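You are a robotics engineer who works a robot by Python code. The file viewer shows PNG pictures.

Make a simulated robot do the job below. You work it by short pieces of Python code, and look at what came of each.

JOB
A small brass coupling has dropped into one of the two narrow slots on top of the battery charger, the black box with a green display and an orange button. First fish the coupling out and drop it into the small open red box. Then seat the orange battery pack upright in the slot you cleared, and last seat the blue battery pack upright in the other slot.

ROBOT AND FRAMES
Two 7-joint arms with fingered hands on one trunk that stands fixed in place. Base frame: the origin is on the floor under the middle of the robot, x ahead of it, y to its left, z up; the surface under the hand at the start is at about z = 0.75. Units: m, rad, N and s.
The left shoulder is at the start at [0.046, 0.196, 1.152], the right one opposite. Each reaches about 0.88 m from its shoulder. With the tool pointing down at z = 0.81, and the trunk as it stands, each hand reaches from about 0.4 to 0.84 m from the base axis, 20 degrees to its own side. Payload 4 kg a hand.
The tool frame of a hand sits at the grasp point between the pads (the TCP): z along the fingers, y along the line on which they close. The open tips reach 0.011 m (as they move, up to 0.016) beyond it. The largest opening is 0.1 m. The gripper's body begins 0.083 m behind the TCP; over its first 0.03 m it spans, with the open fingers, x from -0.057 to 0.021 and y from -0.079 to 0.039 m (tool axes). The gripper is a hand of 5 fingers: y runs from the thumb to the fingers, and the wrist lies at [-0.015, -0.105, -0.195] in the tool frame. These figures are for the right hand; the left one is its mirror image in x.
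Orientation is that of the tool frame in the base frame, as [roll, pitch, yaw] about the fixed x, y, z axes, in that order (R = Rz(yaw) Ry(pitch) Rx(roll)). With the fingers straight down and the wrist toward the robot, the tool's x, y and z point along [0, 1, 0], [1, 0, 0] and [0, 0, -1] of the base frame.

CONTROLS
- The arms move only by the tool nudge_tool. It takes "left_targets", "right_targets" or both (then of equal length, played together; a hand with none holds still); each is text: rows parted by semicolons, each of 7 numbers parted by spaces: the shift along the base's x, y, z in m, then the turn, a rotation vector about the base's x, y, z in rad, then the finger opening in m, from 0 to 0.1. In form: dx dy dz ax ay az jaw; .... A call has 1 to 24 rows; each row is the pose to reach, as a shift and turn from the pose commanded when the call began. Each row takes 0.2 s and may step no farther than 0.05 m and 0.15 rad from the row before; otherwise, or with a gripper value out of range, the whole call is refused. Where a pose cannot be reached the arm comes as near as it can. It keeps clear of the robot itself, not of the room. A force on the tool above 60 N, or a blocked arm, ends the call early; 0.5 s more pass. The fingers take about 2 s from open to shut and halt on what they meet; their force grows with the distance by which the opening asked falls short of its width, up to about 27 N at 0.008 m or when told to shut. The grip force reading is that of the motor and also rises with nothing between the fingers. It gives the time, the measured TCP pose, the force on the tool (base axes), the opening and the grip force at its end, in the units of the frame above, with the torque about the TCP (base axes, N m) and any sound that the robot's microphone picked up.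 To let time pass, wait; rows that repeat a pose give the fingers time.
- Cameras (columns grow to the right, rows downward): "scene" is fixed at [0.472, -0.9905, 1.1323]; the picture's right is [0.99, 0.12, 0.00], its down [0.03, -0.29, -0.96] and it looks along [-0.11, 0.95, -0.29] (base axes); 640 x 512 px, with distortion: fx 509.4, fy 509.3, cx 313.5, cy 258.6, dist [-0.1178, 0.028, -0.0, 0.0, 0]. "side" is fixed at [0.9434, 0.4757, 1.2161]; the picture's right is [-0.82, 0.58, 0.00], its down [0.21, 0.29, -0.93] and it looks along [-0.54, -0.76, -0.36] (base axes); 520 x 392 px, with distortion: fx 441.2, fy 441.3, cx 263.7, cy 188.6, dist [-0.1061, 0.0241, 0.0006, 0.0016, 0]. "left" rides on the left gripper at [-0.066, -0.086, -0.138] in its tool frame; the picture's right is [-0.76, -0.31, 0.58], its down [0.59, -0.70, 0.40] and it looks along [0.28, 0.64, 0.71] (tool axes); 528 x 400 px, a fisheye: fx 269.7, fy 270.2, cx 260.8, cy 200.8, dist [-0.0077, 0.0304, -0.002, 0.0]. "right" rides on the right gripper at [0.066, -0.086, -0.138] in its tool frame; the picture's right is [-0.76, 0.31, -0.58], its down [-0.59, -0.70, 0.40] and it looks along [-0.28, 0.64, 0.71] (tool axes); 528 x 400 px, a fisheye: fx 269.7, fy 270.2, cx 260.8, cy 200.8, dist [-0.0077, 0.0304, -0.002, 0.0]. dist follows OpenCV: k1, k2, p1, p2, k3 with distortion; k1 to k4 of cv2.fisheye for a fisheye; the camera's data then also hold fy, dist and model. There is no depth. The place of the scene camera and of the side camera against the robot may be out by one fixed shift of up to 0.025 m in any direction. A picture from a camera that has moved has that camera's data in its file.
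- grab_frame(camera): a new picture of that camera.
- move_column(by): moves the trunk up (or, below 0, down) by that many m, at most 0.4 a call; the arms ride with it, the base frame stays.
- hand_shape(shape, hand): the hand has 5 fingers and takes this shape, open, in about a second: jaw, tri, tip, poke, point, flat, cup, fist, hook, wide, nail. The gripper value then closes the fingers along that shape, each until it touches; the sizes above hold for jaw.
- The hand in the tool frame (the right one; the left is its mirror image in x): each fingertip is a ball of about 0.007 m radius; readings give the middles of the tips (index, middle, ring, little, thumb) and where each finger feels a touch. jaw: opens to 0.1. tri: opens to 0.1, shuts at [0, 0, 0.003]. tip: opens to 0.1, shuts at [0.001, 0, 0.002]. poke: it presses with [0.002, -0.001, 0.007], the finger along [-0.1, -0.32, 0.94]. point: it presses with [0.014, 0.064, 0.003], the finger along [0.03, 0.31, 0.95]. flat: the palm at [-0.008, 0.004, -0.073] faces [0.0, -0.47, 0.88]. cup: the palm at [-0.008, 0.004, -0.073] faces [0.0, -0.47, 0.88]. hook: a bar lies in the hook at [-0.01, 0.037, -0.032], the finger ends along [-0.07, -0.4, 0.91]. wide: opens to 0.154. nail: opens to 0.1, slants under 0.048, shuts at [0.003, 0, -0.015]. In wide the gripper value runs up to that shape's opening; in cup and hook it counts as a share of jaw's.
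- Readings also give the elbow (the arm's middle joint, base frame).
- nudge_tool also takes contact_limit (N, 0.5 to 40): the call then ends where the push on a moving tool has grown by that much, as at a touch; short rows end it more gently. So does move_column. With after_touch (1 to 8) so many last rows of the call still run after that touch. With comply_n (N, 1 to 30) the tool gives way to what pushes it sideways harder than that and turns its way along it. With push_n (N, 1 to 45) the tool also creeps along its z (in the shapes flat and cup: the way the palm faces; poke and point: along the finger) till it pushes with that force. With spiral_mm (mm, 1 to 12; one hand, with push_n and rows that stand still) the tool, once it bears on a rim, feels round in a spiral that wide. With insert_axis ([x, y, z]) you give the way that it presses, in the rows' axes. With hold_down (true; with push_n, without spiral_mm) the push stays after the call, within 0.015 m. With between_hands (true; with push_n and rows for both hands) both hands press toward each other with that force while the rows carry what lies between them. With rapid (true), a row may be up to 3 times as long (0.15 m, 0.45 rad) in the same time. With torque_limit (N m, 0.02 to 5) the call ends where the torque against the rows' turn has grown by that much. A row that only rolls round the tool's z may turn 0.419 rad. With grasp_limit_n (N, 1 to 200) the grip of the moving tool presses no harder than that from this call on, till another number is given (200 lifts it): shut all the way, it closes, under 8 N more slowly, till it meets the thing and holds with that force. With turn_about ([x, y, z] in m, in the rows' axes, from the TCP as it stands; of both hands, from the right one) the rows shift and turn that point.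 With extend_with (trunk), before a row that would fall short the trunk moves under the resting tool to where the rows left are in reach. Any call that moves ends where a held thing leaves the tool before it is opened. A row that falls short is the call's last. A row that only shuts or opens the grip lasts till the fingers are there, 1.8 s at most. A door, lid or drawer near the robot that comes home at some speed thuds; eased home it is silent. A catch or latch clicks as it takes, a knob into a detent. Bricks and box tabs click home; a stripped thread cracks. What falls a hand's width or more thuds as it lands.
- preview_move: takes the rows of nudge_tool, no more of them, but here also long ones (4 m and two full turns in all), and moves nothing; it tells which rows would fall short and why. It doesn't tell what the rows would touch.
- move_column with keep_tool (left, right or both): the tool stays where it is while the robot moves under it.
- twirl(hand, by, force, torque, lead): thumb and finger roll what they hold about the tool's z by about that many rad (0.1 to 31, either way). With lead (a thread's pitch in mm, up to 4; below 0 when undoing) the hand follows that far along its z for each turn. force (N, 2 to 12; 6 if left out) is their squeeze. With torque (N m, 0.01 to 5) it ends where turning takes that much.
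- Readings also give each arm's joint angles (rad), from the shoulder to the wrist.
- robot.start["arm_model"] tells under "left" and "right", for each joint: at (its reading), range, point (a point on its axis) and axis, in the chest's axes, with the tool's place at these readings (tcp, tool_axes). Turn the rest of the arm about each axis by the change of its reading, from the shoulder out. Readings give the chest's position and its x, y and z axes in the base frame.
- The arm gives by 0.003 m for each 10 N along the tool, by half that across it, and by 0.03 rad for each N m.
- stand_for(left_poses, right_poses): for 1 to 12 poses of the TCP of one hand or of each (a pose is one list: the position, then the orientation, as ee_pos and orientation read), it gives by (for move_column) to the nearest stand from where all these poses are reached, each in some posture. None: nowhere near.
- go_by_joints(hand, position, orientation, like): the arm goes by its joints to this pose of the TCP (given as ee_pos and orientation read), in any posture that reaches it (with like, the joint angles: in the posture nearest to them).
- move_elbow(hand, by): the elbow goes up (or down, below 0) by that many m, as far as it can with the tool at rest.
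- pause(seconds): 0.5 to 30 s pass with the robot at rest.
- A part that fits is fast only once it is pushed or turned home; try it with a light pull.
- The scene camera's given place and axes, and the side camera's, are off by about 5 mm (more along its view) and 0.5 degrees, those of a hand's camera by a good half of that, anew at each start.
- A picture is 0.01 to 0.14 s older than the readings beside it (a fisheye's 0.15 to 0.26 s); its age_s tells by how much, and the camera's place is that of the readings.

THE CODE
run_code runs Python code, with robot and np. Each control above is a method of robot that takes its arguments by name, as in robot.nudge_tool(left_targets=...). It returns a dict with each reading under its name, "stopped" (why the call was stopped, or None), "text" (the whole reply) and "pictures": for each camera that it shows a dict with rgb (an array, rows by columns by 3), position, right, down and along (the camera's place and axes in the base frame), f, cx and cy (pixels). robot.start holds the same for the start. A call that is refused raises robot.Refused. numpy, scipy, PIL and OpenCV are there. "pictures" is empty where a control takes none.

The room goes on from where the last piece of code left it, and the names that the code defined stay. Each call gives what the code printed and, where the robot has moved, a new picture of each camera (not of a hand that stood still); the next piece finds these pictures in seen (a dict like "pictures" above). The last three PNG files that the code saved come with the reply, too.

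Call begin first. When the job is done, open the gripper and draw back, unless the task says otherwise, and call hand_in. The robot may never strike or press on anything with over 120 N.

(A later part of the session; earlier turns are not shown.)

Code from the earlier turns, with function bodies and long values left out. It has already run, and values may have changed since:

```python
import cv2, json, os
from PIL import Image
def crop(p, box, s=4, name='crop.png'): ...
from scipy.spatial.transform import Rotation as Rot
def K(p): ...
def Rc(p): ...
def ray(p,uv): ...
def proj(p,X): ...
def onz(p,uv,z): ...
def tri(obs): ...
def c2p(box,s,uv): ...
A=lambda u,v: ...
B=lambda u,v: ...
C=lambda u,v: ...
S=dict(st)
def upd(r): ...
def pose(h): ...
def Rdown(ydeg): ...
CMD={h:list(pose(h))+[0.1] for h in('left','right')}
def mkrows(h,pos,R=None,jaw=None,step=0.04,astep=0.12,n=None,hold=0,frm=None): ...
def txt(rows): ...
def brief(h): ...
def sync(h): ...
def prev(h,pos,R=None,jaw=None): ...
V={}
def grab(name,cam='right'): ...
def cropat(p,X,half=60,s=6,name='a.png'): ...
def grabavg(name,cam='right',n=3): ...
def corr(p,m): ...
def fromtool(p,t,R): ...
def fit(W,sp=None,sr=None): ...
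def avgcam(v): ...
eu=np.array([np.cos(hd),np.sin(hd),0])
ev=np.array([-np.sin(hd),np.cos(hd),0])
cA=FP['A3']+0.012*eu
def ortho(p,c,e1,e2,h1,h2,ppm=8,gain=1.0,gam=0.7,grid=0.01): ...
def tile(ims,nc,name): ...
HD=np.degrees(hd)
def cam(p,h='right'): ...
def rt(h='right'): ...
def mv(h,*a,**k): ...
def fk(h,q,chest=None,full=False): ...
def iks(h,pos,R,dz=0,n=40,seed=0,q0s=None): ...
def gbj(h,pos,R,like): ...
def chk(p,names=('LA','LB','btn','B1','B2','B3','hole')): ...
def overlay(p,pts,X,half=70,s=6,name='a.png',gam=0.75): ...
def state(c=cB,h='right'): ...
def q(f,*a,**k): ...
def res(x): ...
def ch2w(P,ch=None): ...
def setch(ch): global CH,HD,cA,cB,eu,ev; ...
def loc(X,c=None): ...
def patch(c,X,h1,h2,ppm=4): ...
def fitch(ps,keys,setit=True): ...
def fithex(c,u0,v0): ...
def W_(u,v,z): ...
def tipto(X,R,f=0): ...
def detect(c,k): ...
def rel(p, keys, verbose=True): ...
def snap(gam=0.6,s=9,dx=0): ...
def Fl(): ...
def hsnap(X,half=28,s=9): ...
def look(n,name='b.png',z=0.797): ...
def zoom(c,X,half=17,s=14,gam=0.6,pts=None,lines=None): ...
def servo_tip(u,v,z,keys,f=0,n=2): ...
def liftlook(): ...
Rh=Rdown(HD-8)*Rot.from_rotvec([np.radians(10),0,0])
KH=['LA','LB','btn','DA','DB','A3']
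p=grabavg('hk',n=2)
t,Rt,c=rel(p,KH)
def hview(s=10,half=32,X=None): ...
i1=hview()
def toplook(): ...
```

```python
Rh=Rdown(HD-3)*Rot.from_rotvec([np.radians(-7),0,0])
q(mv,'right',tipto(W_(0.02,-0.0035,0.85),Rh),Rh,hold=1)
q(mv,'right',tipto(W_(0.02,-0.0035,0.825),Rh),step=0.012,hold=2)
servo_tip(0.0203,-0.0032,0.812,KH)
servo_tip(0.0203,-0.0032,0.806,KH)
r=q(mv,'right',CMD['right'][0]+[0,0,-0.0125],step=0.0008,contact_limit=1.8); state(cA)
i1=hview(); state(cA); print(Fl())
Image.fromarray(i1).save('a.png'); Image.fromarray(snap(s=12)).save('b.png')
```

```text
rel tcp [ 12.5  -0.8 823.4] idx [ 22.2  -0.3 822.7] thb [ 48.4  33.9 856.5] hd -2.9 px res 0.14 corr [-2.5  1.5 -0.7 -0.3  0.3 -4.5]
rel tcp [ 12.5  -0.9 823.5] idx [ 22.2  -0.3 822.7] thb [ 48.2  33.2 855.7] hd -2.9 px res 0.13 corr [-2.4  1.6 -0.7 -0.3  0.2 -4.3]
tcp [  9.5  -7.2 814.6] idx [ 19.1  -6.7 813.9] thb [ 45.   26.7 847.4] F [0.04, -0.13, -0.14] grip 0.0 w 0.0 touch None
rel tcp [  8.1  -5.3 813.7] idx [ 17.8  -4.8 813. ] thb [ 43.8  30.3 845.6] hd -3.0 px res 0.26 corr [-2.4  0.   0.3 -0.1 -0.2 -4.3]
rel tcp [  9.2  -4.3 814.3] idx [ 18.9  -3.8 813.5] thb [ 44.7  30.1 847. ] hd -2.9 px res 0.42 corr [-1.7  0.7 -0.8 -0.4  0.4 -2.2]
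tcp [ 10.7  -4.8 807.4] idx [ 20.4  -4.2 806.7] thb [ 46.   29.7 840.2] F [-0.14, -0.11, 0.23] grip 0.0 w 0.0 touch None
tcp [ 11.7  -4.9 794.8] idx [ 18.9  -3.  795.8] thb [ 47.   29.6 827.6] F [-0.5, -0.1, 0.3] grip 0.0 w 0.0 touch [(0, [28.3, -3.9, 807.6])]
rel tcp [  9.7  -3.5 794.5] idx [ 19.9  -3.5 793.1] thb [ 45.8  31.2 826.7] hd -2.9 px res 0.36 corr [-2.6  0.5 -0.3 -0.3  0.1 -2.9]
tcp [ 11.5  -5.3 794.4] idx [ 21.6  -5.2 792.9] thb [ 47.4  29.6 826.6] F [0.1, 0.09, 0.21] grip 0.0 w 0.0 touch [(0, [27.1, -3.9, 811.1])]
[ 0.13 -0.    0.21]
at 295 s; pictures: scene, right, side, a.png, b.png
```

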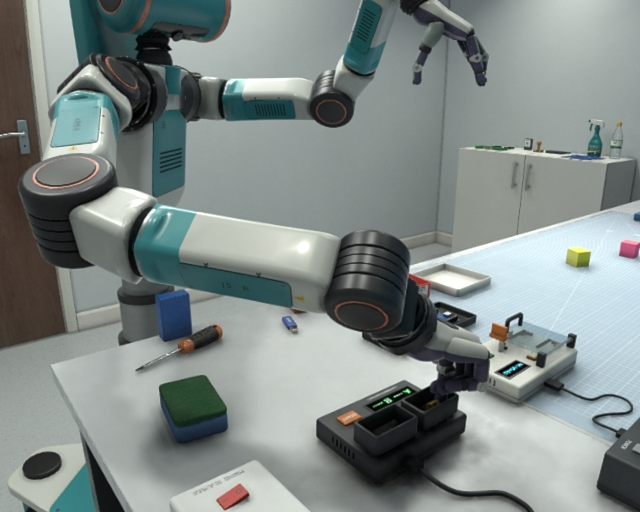

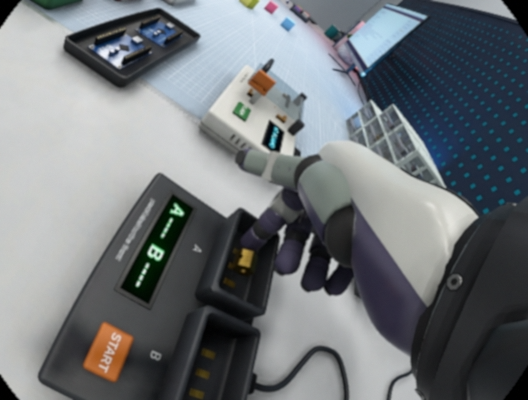

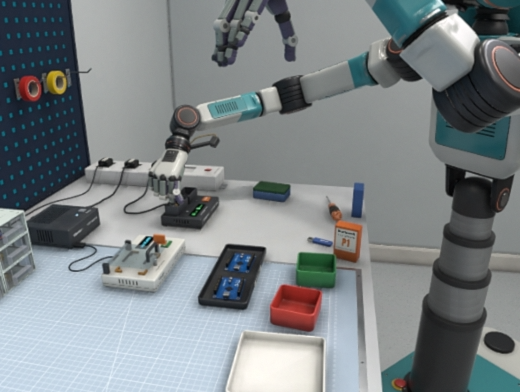

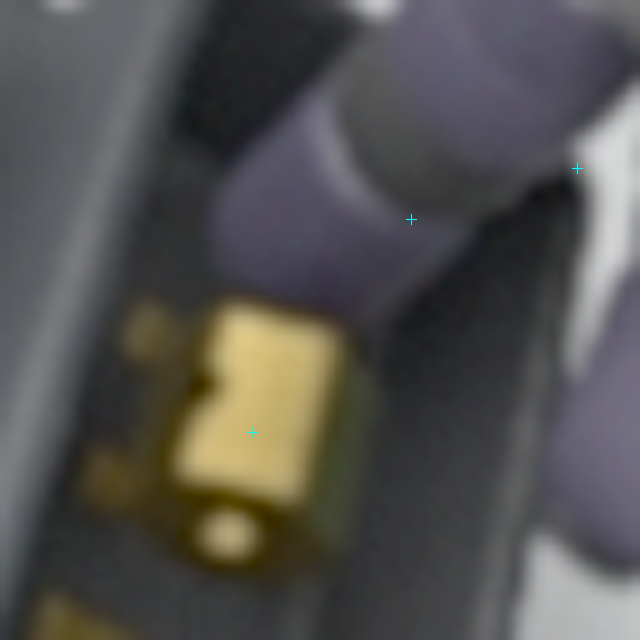

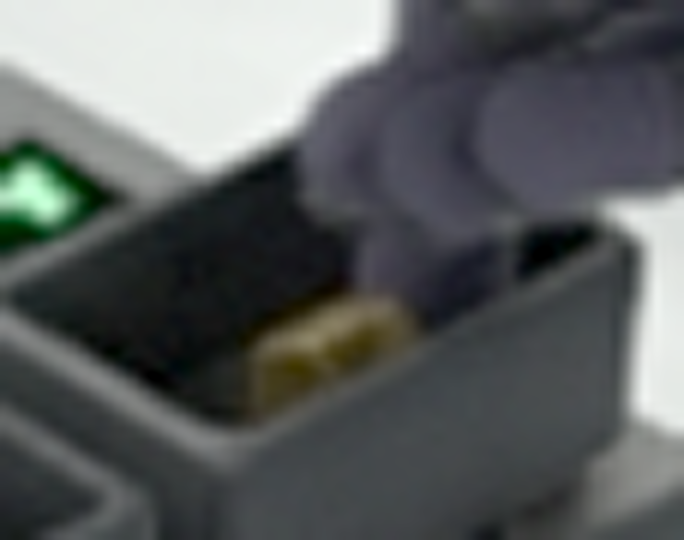

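```python
q(mv,'right',CMD['right'][0]+[0,0,0.014]-0.0005*eu,step=0.001); state(cA)
q(mv,'right',CMD['right'][0]+[0,0,0.04],step=0.008); state(cA)
q(mv,'right',W_(0.085,-0.06,0.85),Rdown(HD),hold=1)
i1=look('w9'); print('cam',loc(V['w9']['c']['position']))
q(mv,'right',W_(0.035,-0.04,0.85),Rdown(HD),hold=1)
i2=look('w10'); print('cam',loc(V['w10']['c']['position']))
tile([i1,i2],2,'b.png')
fitch([V['w9'],V['w10']],[['A3','B1','B2','LA','LB','DA','DB','btn']]*2,False)
```

```text
tcp [  9.1  -6.3 808.6] idx [ 17.9  -4.8 807.7] thb [ 44.8  28.  841.3] F [0.0, -0.6, -0.8] grip 0.1 w 0.0 touch None
tcp [  9.3  -4.6 850.1] idx [ 18.2  -3.1 849.2] thb [ 45.1  29.7 882.8] F [0.1, 0.5, -0.5] grip 0.1 w 0.0 touch None
rel tcp [ 84.  -58.4 849.8] idx [ 92.6 -56.5 847.9] thb [121.6 -22.5 878.4] hd 0.0 px res 0.21 corr [-0.7  1.3 -0.5 -0.1 -0.1 -4.9]
cam [-0.0032  0.0066  0.9918]
rel tcp [ 34.9 -38.6 849.9] idx [ 43.5 -36.7 848. ] thb [ 72.6  -2.8 878.6] hd -0.0 px res 0.29 corr [-2.5  1.9 -0.  -0.  -0.  -4.4]
cam [-0.0521  0.0263  0.992 ]
charger [ 0.5596 -0.4539] hd 44.17 n 12 res max 1.50 moved from start mm [ 1.  -3.1]
at 305 s; pictures: scene, right, side, b.png
```

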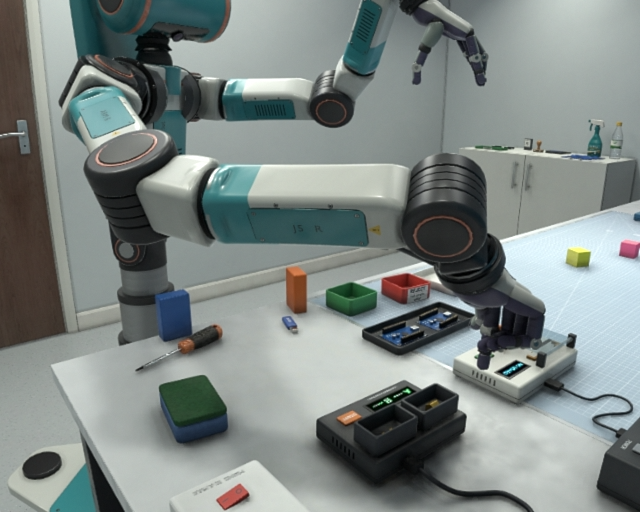

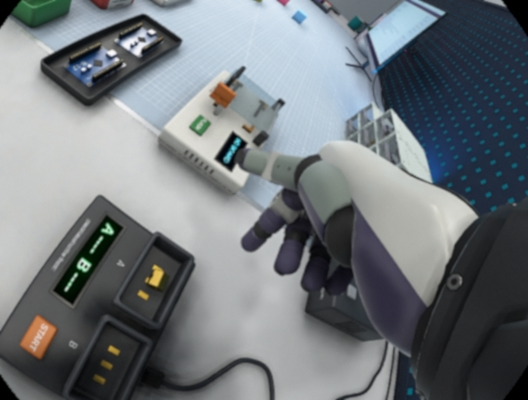

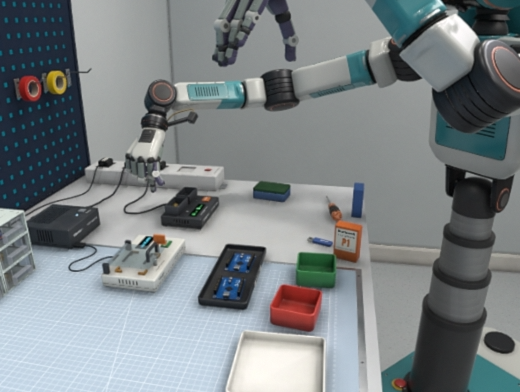

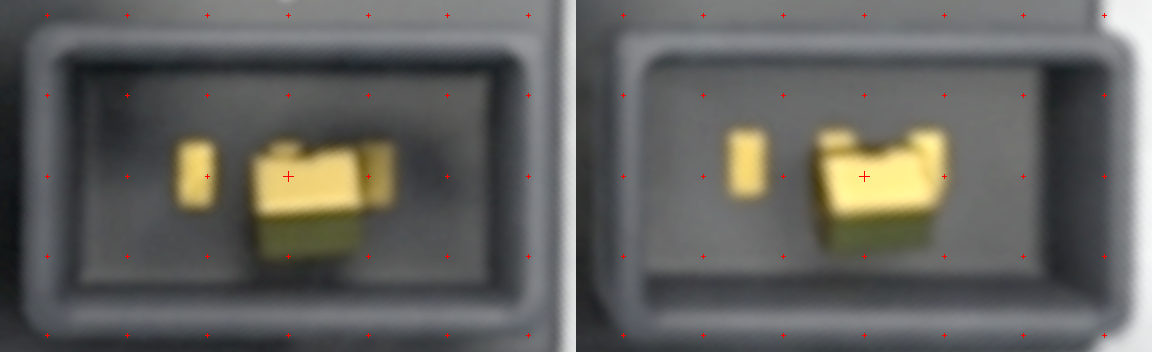

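```python
q(mv,'right',W_(0.0025,-0.004,0.87),Rdown(HD+2),hold=1)
r=upd(robot.hand_shape(shape='tip',hand='right')); CMD['right'][2]=0.1
q(mv,'right',jaw=0.024,hold=6); q(mv,'right',jaw=0.016,hold=6); print(S['right_fingertips'])
q(mv,'right',W_(0.0025,-0.004,0.83),step=0.012,hold=2)
KT=['LA','LB','btn','DA','DB']
def servo_mid(u,v,z,keys=KT,n=2,move=True):
    es=[]
    for i in range(n):
        p=grabavg('sv',n=1); t,Rt,c=rel(p,keys); es.append(np.r_[loc(t+Rt.apply(p['tips'][[0,4]].mean(0)))[:2],t[2]])
    m=np.mean(es,0)
    if move: q(mv,'right',CMD['right'][0]+(u-m[0])*eu+(v-m[1])*ev+[0,0,z-m[2]],step=0.002,hold=2); state(cA)
    return c
servo_mid(0.0025,-0.0034,0.820)
servo_mid(0.0025,-0.0034,0.812)
c=servo_mid(0,0,0,move=False)
Image.fromarray(zoom(c,W_(0.0025,-0.0035,0.797),45,10,pts=np.array([W_(0.0025,-0.0035,0.798)]))).save('a.png'); Image.fromarray(snap(s=12)).save('b.png')
```

```text
[[0.0004, 0.0151, 0.0032], [-0.0097, -0.0121, -0.0333], [-0.0237, -0.0173, -0.0408], [-0.0331, -0.0159, -0.0492], [-0.0004, -0.0168, 0.002]]
rel tcp [  3.6  -1.9 829. ] idx [ 18.7  -1.  825.8] thb [-13.2  -2.8 826.9] hd 1.8 px res 0.15 corr [-2.   1.6 -0.5 -0.2  0.2 -4.7]
rel tcp [  3.5  -1.9 829. ] idx [ 18.6  -1.1 825.8] thb [-13.3  -2.9 827. ] hd 1.8 px res 0.13 corr [-2.   1.4 -0.5 -0.1  0.2 -4.4]
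tcp [  1.7  -4.5 820.6] idx [ 16.8  -3.6 817.4] thb [-15.1  -5.4 818.6] F [0.25, -0.76, -0.43] grip 0.0 w 0.0155 touch None
rel tcp [  2.2  -2.5 820.2] idx [ 17.3  -1.6 817. ] thb [-14.5  -3.4 818.1] hd 1.8 px res 0.13 corr [-1.8  1.9 -0.5 -0.2  0.2 -4.8]
rel tcp [  2.2  -2.5 820.1] idx [ 17.3  -1.6 817. ] thb [-14.6  -3.4 818.1] hd 1.8 px res 0.13 corr [-1.8  1.9 -0.6 -0.2  0.2 -4.8]
tcp [  2.6  -5.7 812.6] idx [ 17.6  -4.8 809.4] thb [-14.2  -6.8 810.6] F [-0.4, -0.06, -0.06] grip 0.1 w 0.0155 touch None
rel tcp [  3.   -3.8 812.4] idx [ 18.   -2.9 809.2] thb [-13.8  -4.7 810.3] hd 1.8 px res 0.21 corr [-1.1  2.  -0.  -0.1 -0.1 -5.8]
rel tcp [  2.9  -3.8 812.4] idx [ 18.   -3.  809.2] thb [-13.9  -4.7 810.4] hd 1.8 px res 0.16 corr [-1.2  1.9 -0.  -0.1 -0.1 -5.9]
at 321 s; pictures: scene, right, side, a.png, b.png
```

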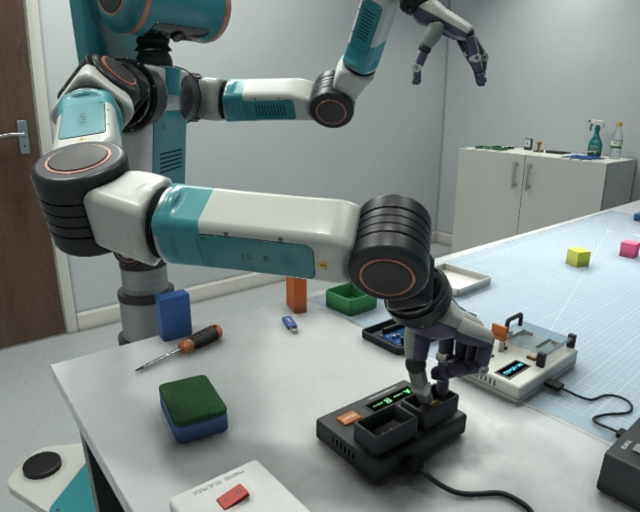

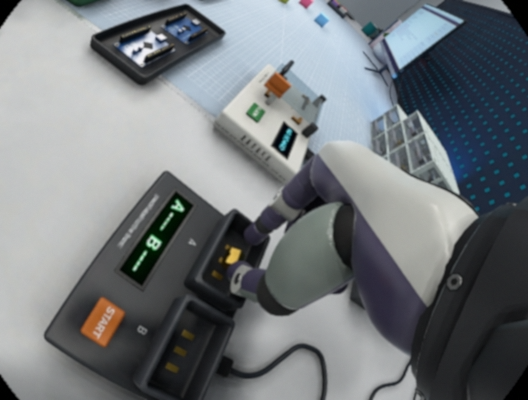

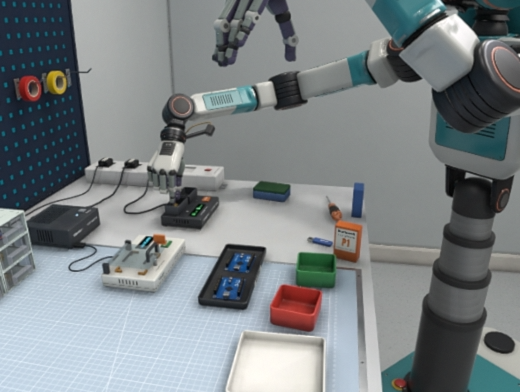

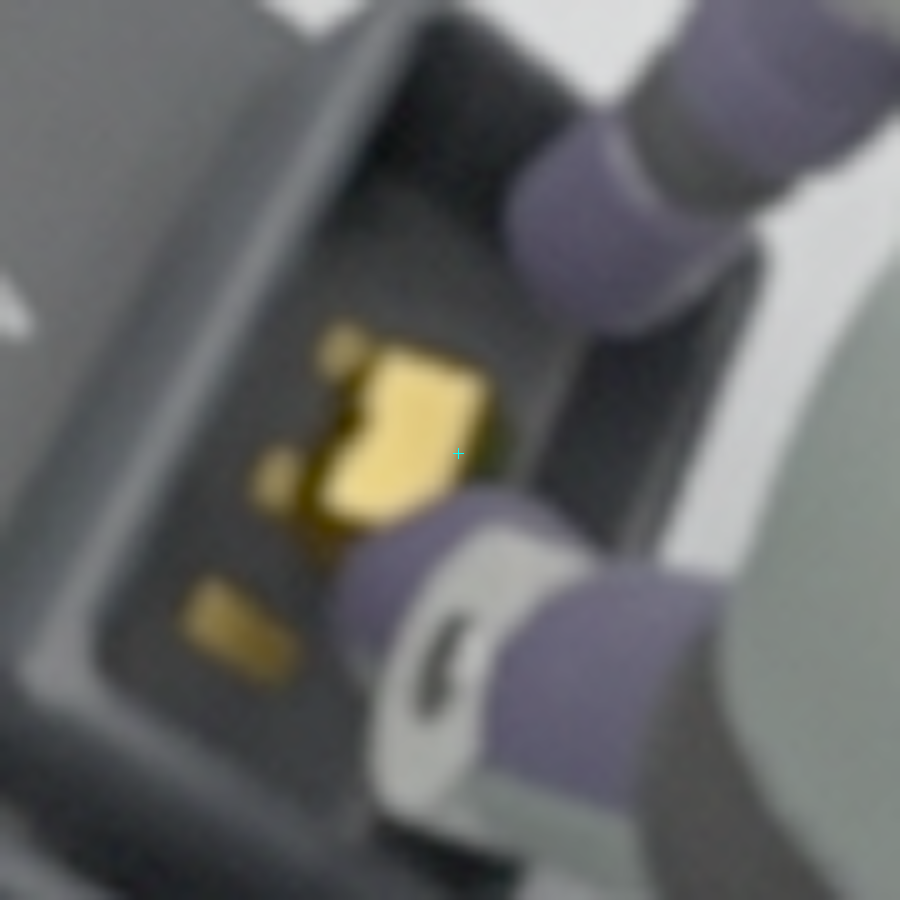

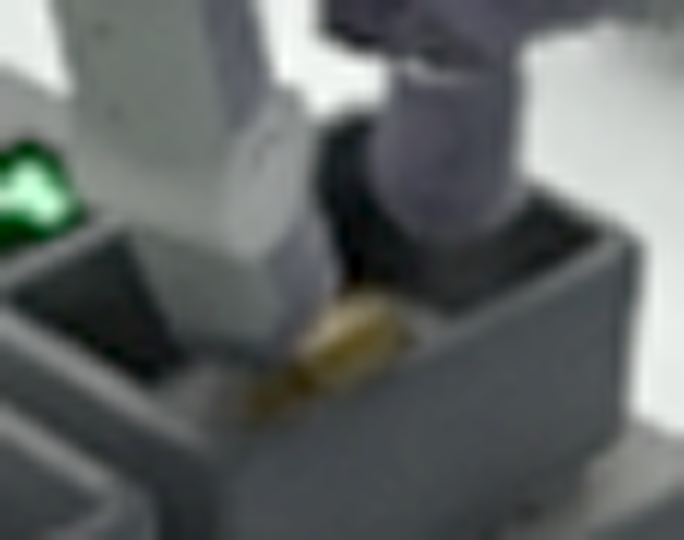

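```python
z0=0.8124
base=CMD['right'][0].copy()+0.0003*ev
for z in (0.805,0.801,0.7985,0.797):
    r=q(mv,'right',base+[0,0,z-z0],step=0.001,hold=2,contact_limit=2.0)
    tl=state(cA)
    if r['stopped']: break
c=servo_mid(0,0,0,move=False,n=1); state(cA)
Image.fromarray(zoom(c,W_(0.0025,-0.0035,0.797),45,10,pts=np.array([W_(0.0025,-0.0035,0.798)]))).save('a.png'); Image.fromarray(snap(s=12)).save('b.png'); state(cA)
```

```text
tcp [  4.1  -6.1 804.3] idx [ 19.2  -5.2 801.1] thb [-12.7  -7.1 802.3] F [0.08, -0.16, 0.01] grip 0.0 w 0.0155 touch None
tcp [  4.2  -5.  800.6] idx [ 19.3  -4.1 797.4] thb [-12.5  -6.  798.6] F [-0.09, -0.09, -0.15] grip 0.0 w 0.0155 touch None
tcp [  3.7  -5.7 799. ] idx [ 18.8  -4.8 795.8] thb [-13.1  -6.7 797. ] F [0.06, -0.57, 0.0] grip 0.1 w 0.0155 touch None
tcp [  3.   -5.7 799.4] idx [ 18.1  -4.7 796.2] thb [-13.7  -6.7 797.4] F [-0.1, -0.11, 0.35] grip 0.0 w 0.0155 touch None
rel tcp [  2.7  -4.3 797.8] idx [ 17.8  -3.4 794.6] thb [-14.1  -5.2 795.8] hd 1.8 px res 0.19 corr [-1.6  0.7 -0.8 -0.4  0.3 -4.5]
tcp [  3.1  -5.6 799.4] idx [ 18.2  -4.7 796.2] thb [-13.7  -6.6 797.4] F [-0.26, 0.02, 0.11] grip 0.0 w 0.0155 touch None
tcp [  3.1  -5.6 799.4] idx [ 18.2  -4.7 796.2] thb [-13.7  -6.6 797.4] F [0.33, 0.08, 0.01] grip 0.1 w 0.0155 touch None
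at 328 s; pictures: scene, right, side, a.png, b.png
```

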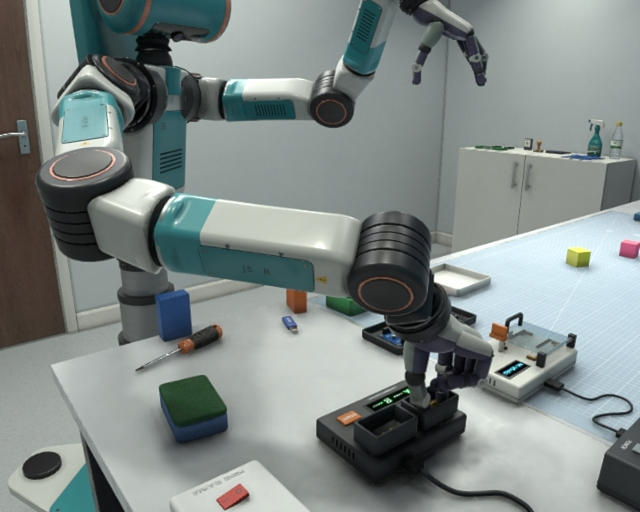

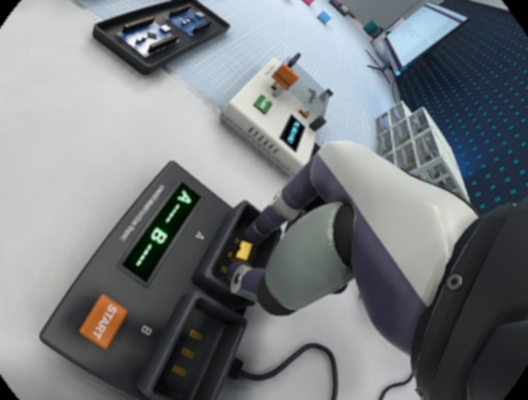

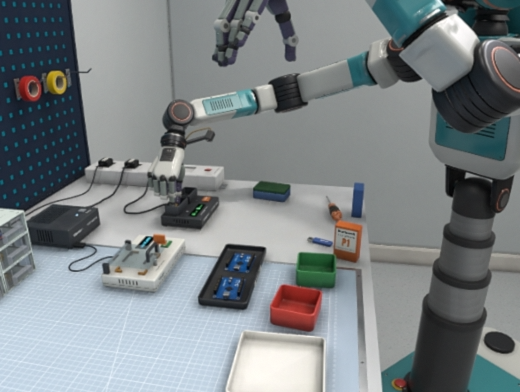

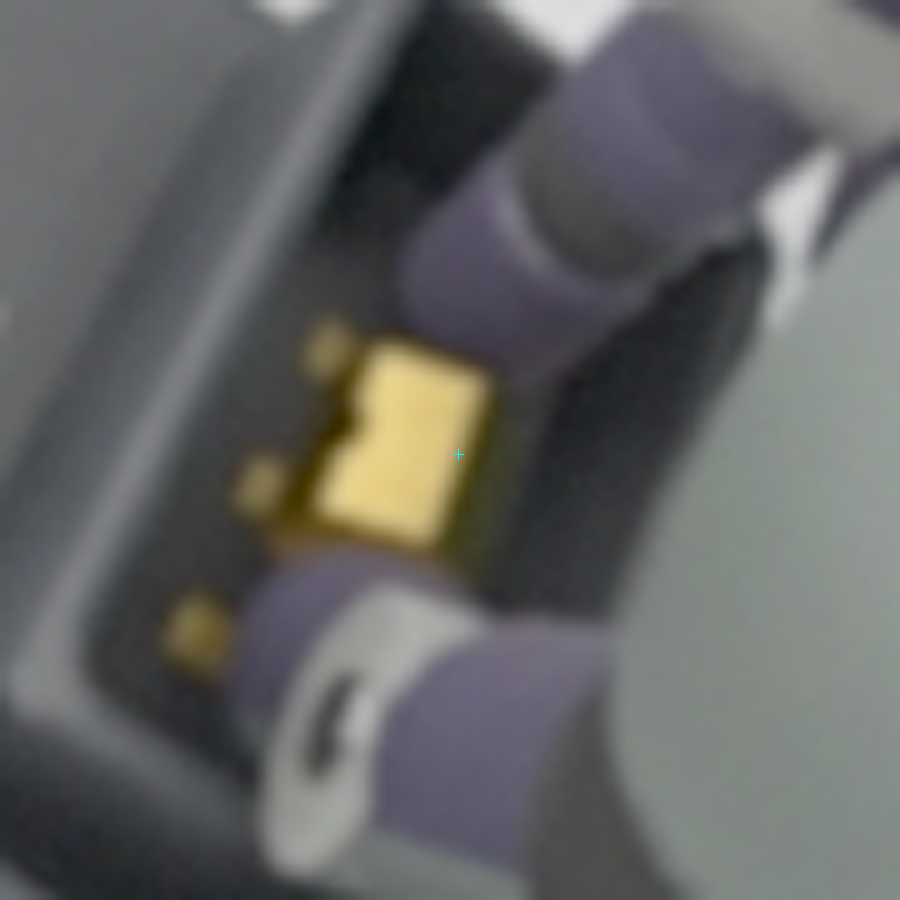

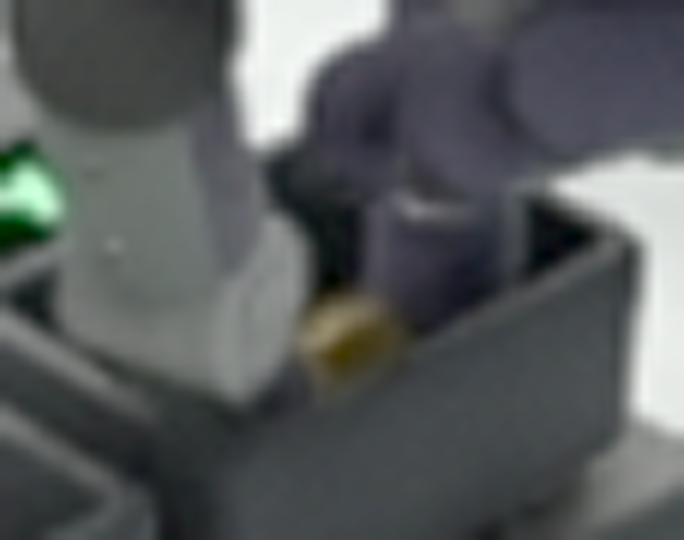

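```python
r=q(mv,'right',CMD['right'][0]+[0,0,-0.0018]+0.0005*ev+0.0002*eu,step=0.0006,hold=3,contact_limit=2.0); state(cA)
c=servo_mid(0,0,0,move=False,n=2); state(cA)
Image.fromarray(zoom(c,W_(0.0025,-0.0035,0.797),45,10,pts=np.array([W_(0.0025,-0.0035,0.798)]))).save('a.png')
```

```text
stopped: stopped in row 4 (right hand): the force on the tool changed by as much as was asked; the 
tcp [  3.8  -5.5 797.7] idx [ 18.8  -4.6 794.5] thb [-13.   -6.5 795.7] F [0.1, -1.6, 0.3] grip 0.1 w 0.0162 touch None
rel tcp [  3.6  -3.5 796.1] idx [ 18.7  -2.6 792.9] thb [-13.1  -4.4 794.1] hd 1.8 px res 0.21 corr [-1.6  2.  -0.6 -0.2  0.1 -4.6]
rel tcp [  3.4  -3.5 796. ] idx [ 18.5  -2.6 792.8] thb [-13.3  -4.4 794.1] hd 1.8 px res 0.17 corr [-1.8  1.9 -0.7 -0.2  0.2 -4.4]
tcp [  3.3  -5.4 797.3] idx [ 18.4  -4.4 794.1] thb [-13.5  -6.4 795.3] F [0.85, 0.47, 0.49] grip 0.0 w 0.0162 touch [(4, [-28.1, -6.2, 805.5])]
at 330 s; pictures: scene, side, a.png
```

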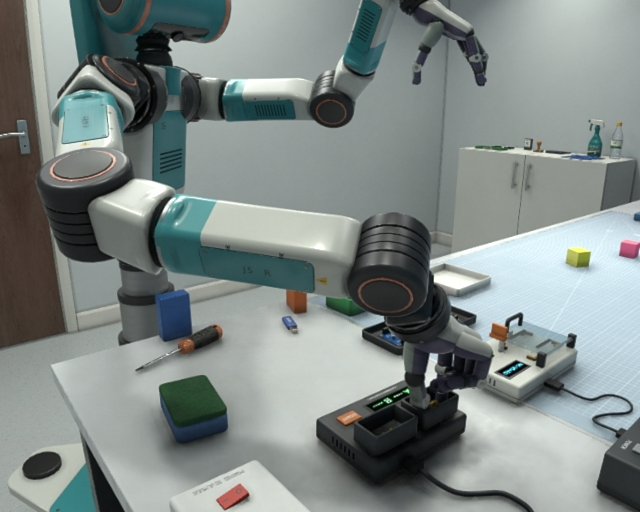

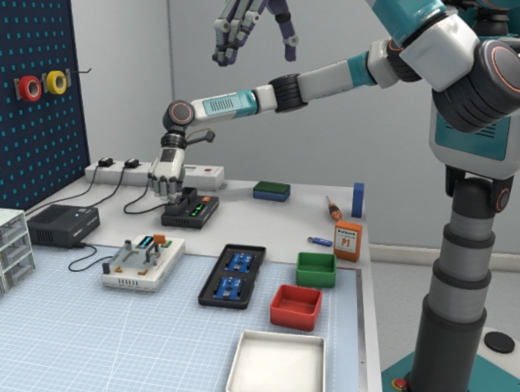

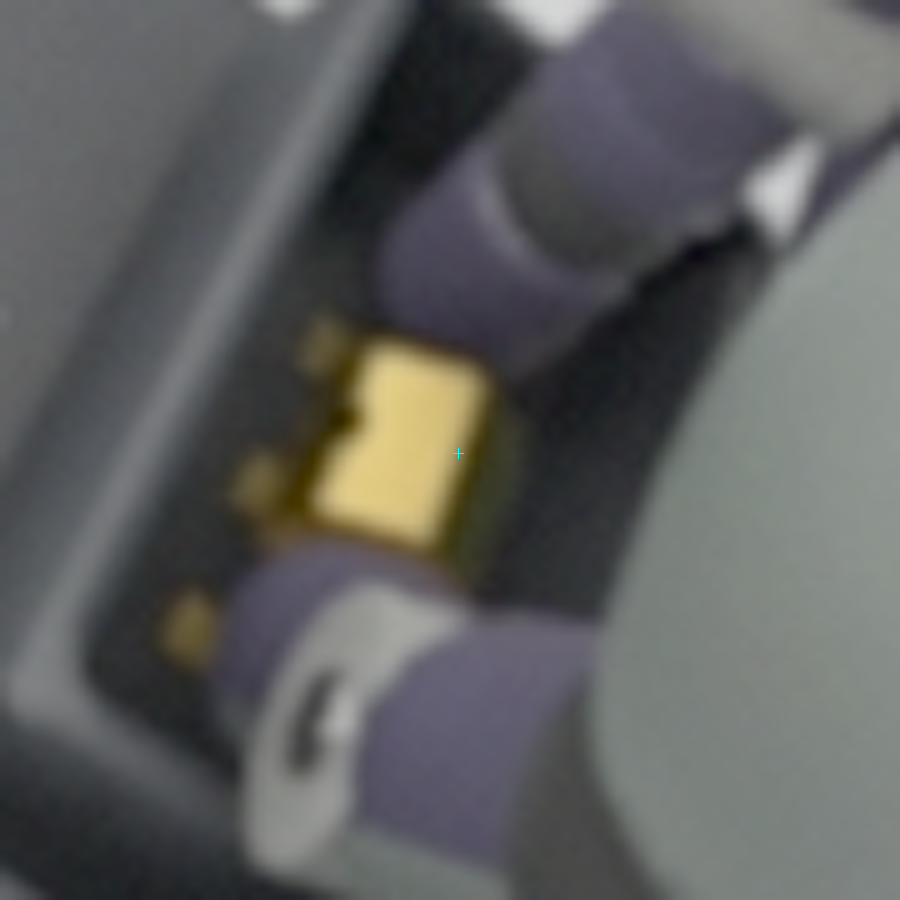

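```python
q(mv,'right',CMD['right'][0]+[0,0,0.0007],hold=3); tl=state(cA)
r=q(mv,'right',jaw=0.0,hold=9,grasp_limit_n=3); state(cA); print(S['right_fingertips'])
c=servo_mid(0,0,0,move=False,n=1); state(cA)
Image.fromarray(zoom(c,W_(0.0025,-0.0035,0.797),45,10,pts=np.array([W_(0.0025,-0.0035,0.798)]))).save('a.png'); Image.fromarray(snap(s=12)).save('b.png'); state(cA)
```

```text
tcp [  3.8  -5.  798.2] idx [ 18.9  -4.1 795. ] thb [-13.   -6.  796.2] F [0.29, -0.26, 0.02] grip 0.1 w 0.017 touch None
tcp [  4.   -5.  798.2] idx [ 17.3  -4.1 795.1] thb [ -7.   -5.6 796.4] F [-0.22, -0.02, -0.03] grip 2.9 w 0.0189 touch [(0, [13.0, -4.8, 795.1]), (4, [-0.1, -5.1, 797.1])]
[[0.0004, 0.0134, 0.0031], [-0.0098, -0.015, -0.0395], [-0.0237, -0.018, -0.0477], [-0.0333, -0.0166, -0.056], [-0.0002, -0.011, 0.0018]]
rel tcp [  4.1  -3.1 796.9] idx [ 17.5  -2.3 793.8] thb [ -6.9  -3.7 795.1] hd 1.8 px res 0.26 corr [-1.7  1.2 -1.3 -0.3  0.3 -3.8]
tcp [  4.   -5.  798.2] idx [ 17.3  -4.1 795.1] thb [ -7.   -5.6 796.4] F [0.02, -0.16, 0.22] grip 2.9 w 0.0189 touch [(0, [13.9, -3.5, 795.0]), (4, [0.0, -4.9, 796.2])]
tcp [  4.   -5.  798.2] idx [ 17.3  -4.1 795.1] thb [ -7.   -5.6 796.4] F [0.19, -0.28, 0.26] grip 3.0 w 0.0189 touch [(0, [12.9, -3.3, 795.5]), (4, [-0.5, -5.8, 796.0])]
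at 335 s; pictures: scene, side, a.png, b.png
```

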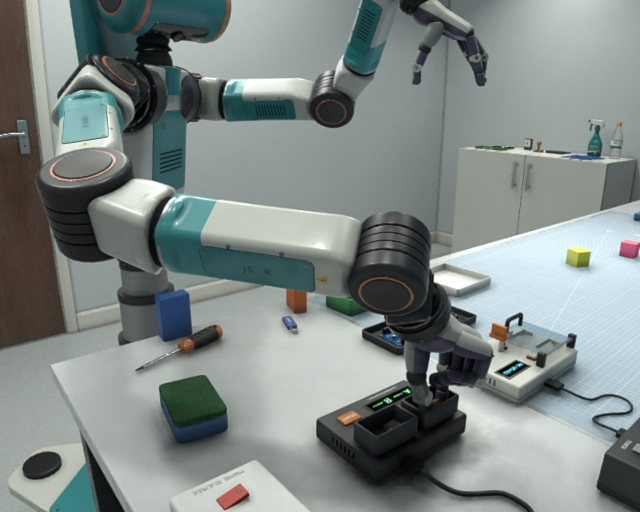

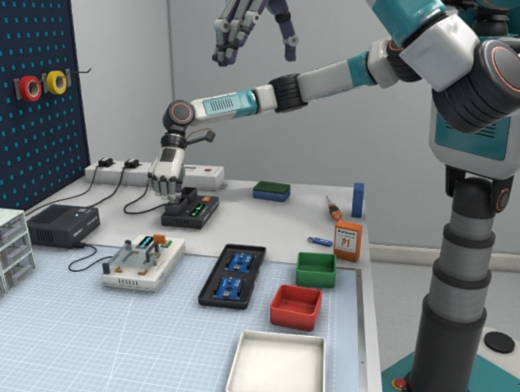

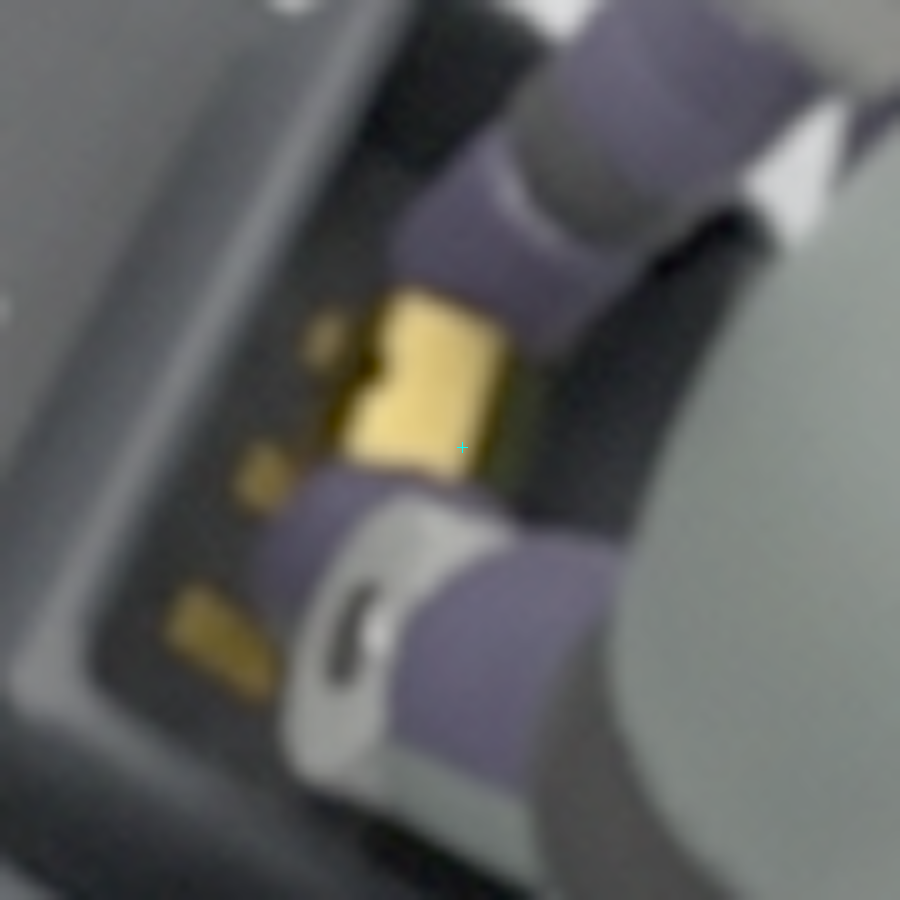

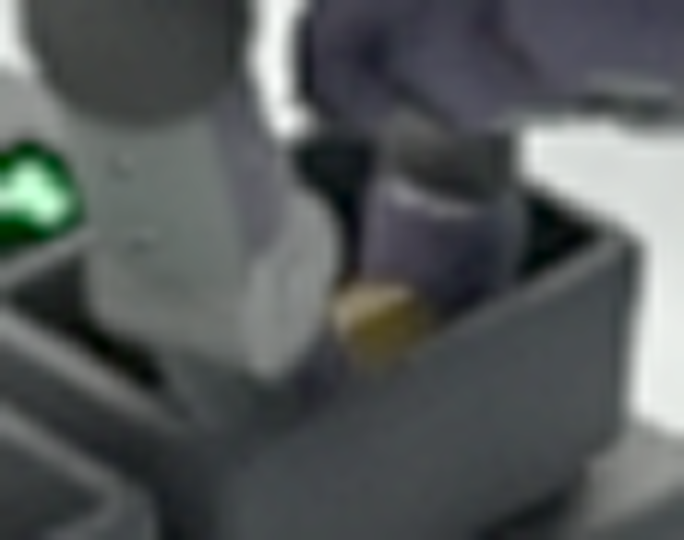

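```python
r=q(mv,'right',CMD['right'][0]+[0,0,0.006],step=0.001,hold=1); state(cA)
if not r['stopped']:
    r=q(mv,'right',CMD['right'][0]+[0,0,0.03],step=0.003,hold=1); state(cA)
c=servo_mid(0,0,0,move=False,n=1); state(cA)
Image.fromarray(zoom(c,pose('right')[0],45,10)).save('a.png')
qq=grabavg('x','scene'); cropat(qq,pose('right')[0]+[-0.012,0,0],45,10,'b.png')
```

```text
tcp [  3.3  -6.4 804.3] idx [ 16.7  -5.6 801.2] thb [ -7.7  -7.  802.5] F [0.0, 0.2, -0.1] grip 3.3 w 0.0189 touch [(0, [12.2, -5.3, 801.0]), (4, [-1.3, -6.6, 802.8])]
stopped: stopped in row 6 (right hand): the held thing left the tool; the commanded pose is now the
tcp [  4.6  -7.  816.8] idx [ 17.9  -6.1 813.7] thb [ -4.2  -6.7 813.7] F [-0.2, 0.3, 0.6] grip 0.0 w 0.0071 touch None
rel tcp [  4.8  -4.2 815.8] idx [ 15.7  -2.  813.5] thb [ -1.6  -3.6 812.1] hd 1.8 px res 0.14 corr [-1.1  2.  -0.5 -0.2  0.2 -4.2]
tcp [  4.4  -7.  816.8] idx [ 15.3  -4.8 814.5] thb [ -2.   -6.4 813.2] F [-0.15, 0.08, 0.28] grip 0.2 w 0.0119 touch None
b.png box (390, 342, 480, 432) s 10
at 342 s; pictures: scene, right, side, a.png, b.png
```

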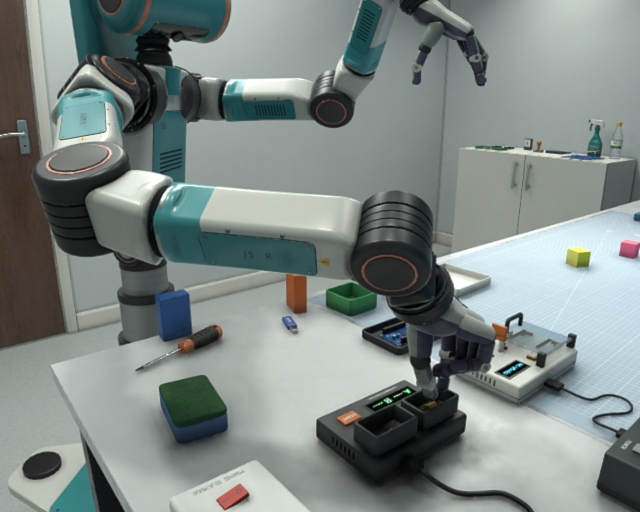

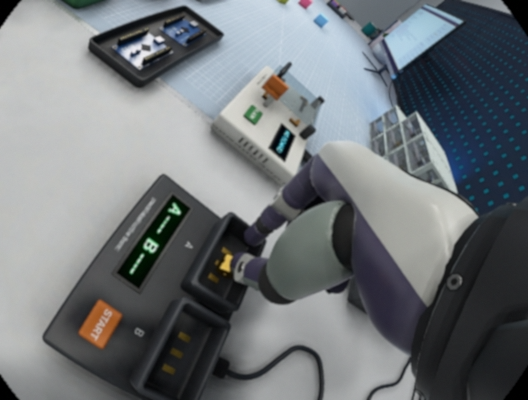

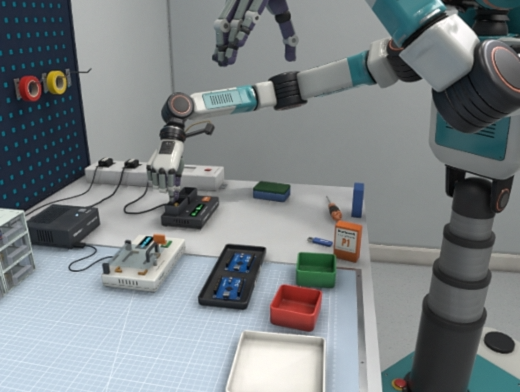

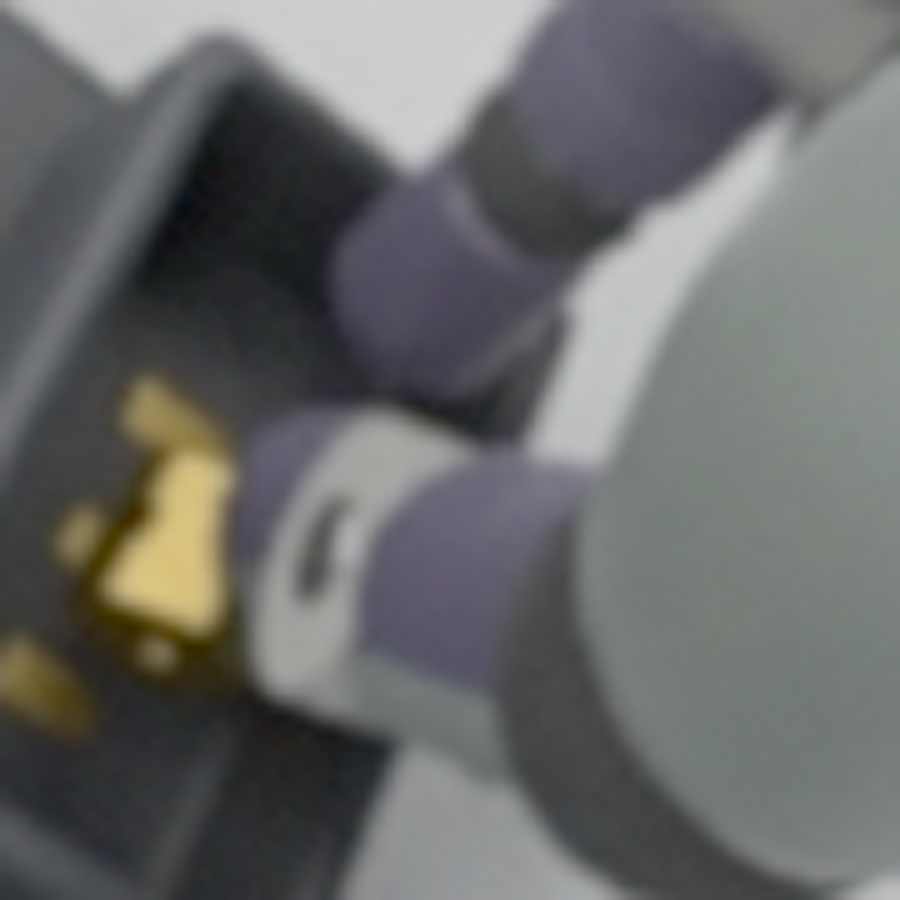

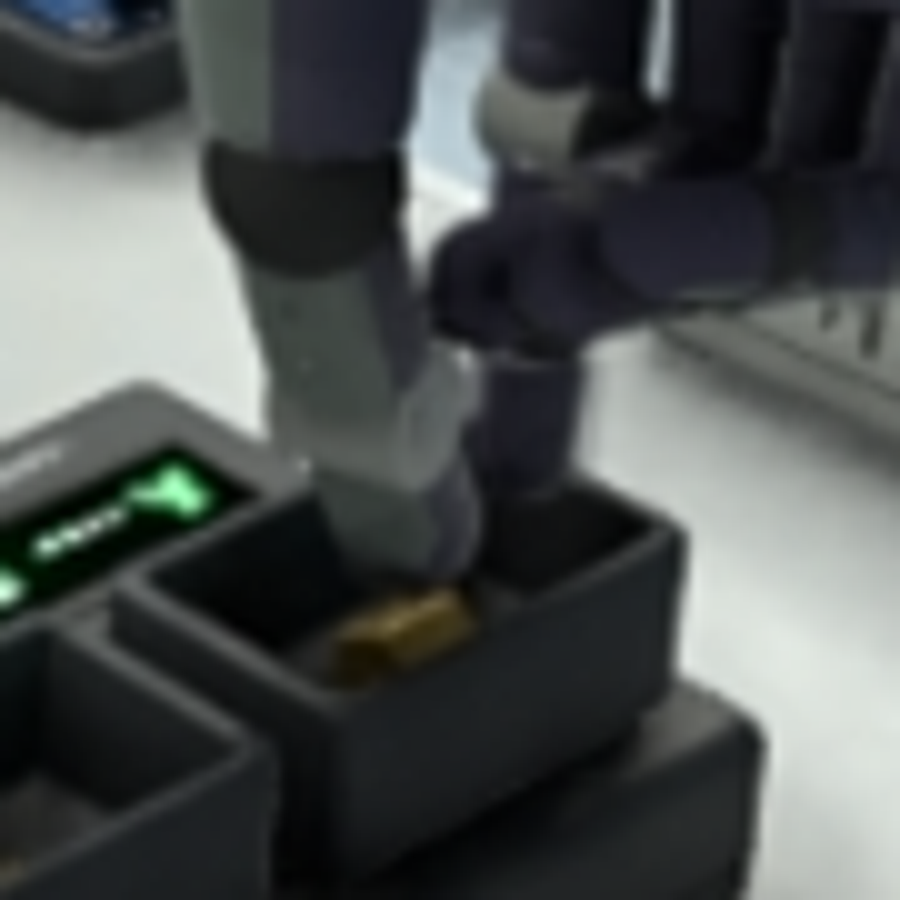

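```python
q(mv,'right',CMD['right'][0]+[0,0,0.035],step=0.008)
q(mv,'right',W_(0.085,-0.06,0.85),Rdown(HD),jaw=0.024,hold=1)
i1=look('w9'); print('cam',loc(V['w9']['c']['position']))
q(mv,'right',W_(0.035,-0.04,0.85),Rdown(HD),jaw=0.0145,hold=4)
i2=look('w10'); print('cam',loc(V['w10']['c']['position']), S['right_fingertips'])
tile([i1,i2],2,'b.png')
```

```text
rel tcp [ 80.6 -59.1 846.6] idx [ 99.5 -59.3 842.9] thb [ 60.4 -58.4 844. ] hd -2.5 px res 1.34 corr [ -3.7   0.1   0.    0.2  -0.3 -46.1]
cam [-0.0026  0.0101  0.989 ]
rel tcp [ 34.1 -34.7 846.7] idx [ 48.6 -34.4 843.2] thb [ 18.  -35.  843.2] hd -0.1 px res 0.24 corr [-1.9  1.7  0.1 -0.  -0.  -4.2]
cam [-0.0518  0.0308  0.9892] [[0.0004, 0.0145, 0.0035], [-0.009, -0.0123, -0.0328], [-0.0243, -0.0159, -0.0399], [-0.0331, -0.0149, -0.049], [-0.0003, -0.0161, 0.0036]]
at 350 s; pictures: scene, right, side, b.png
```

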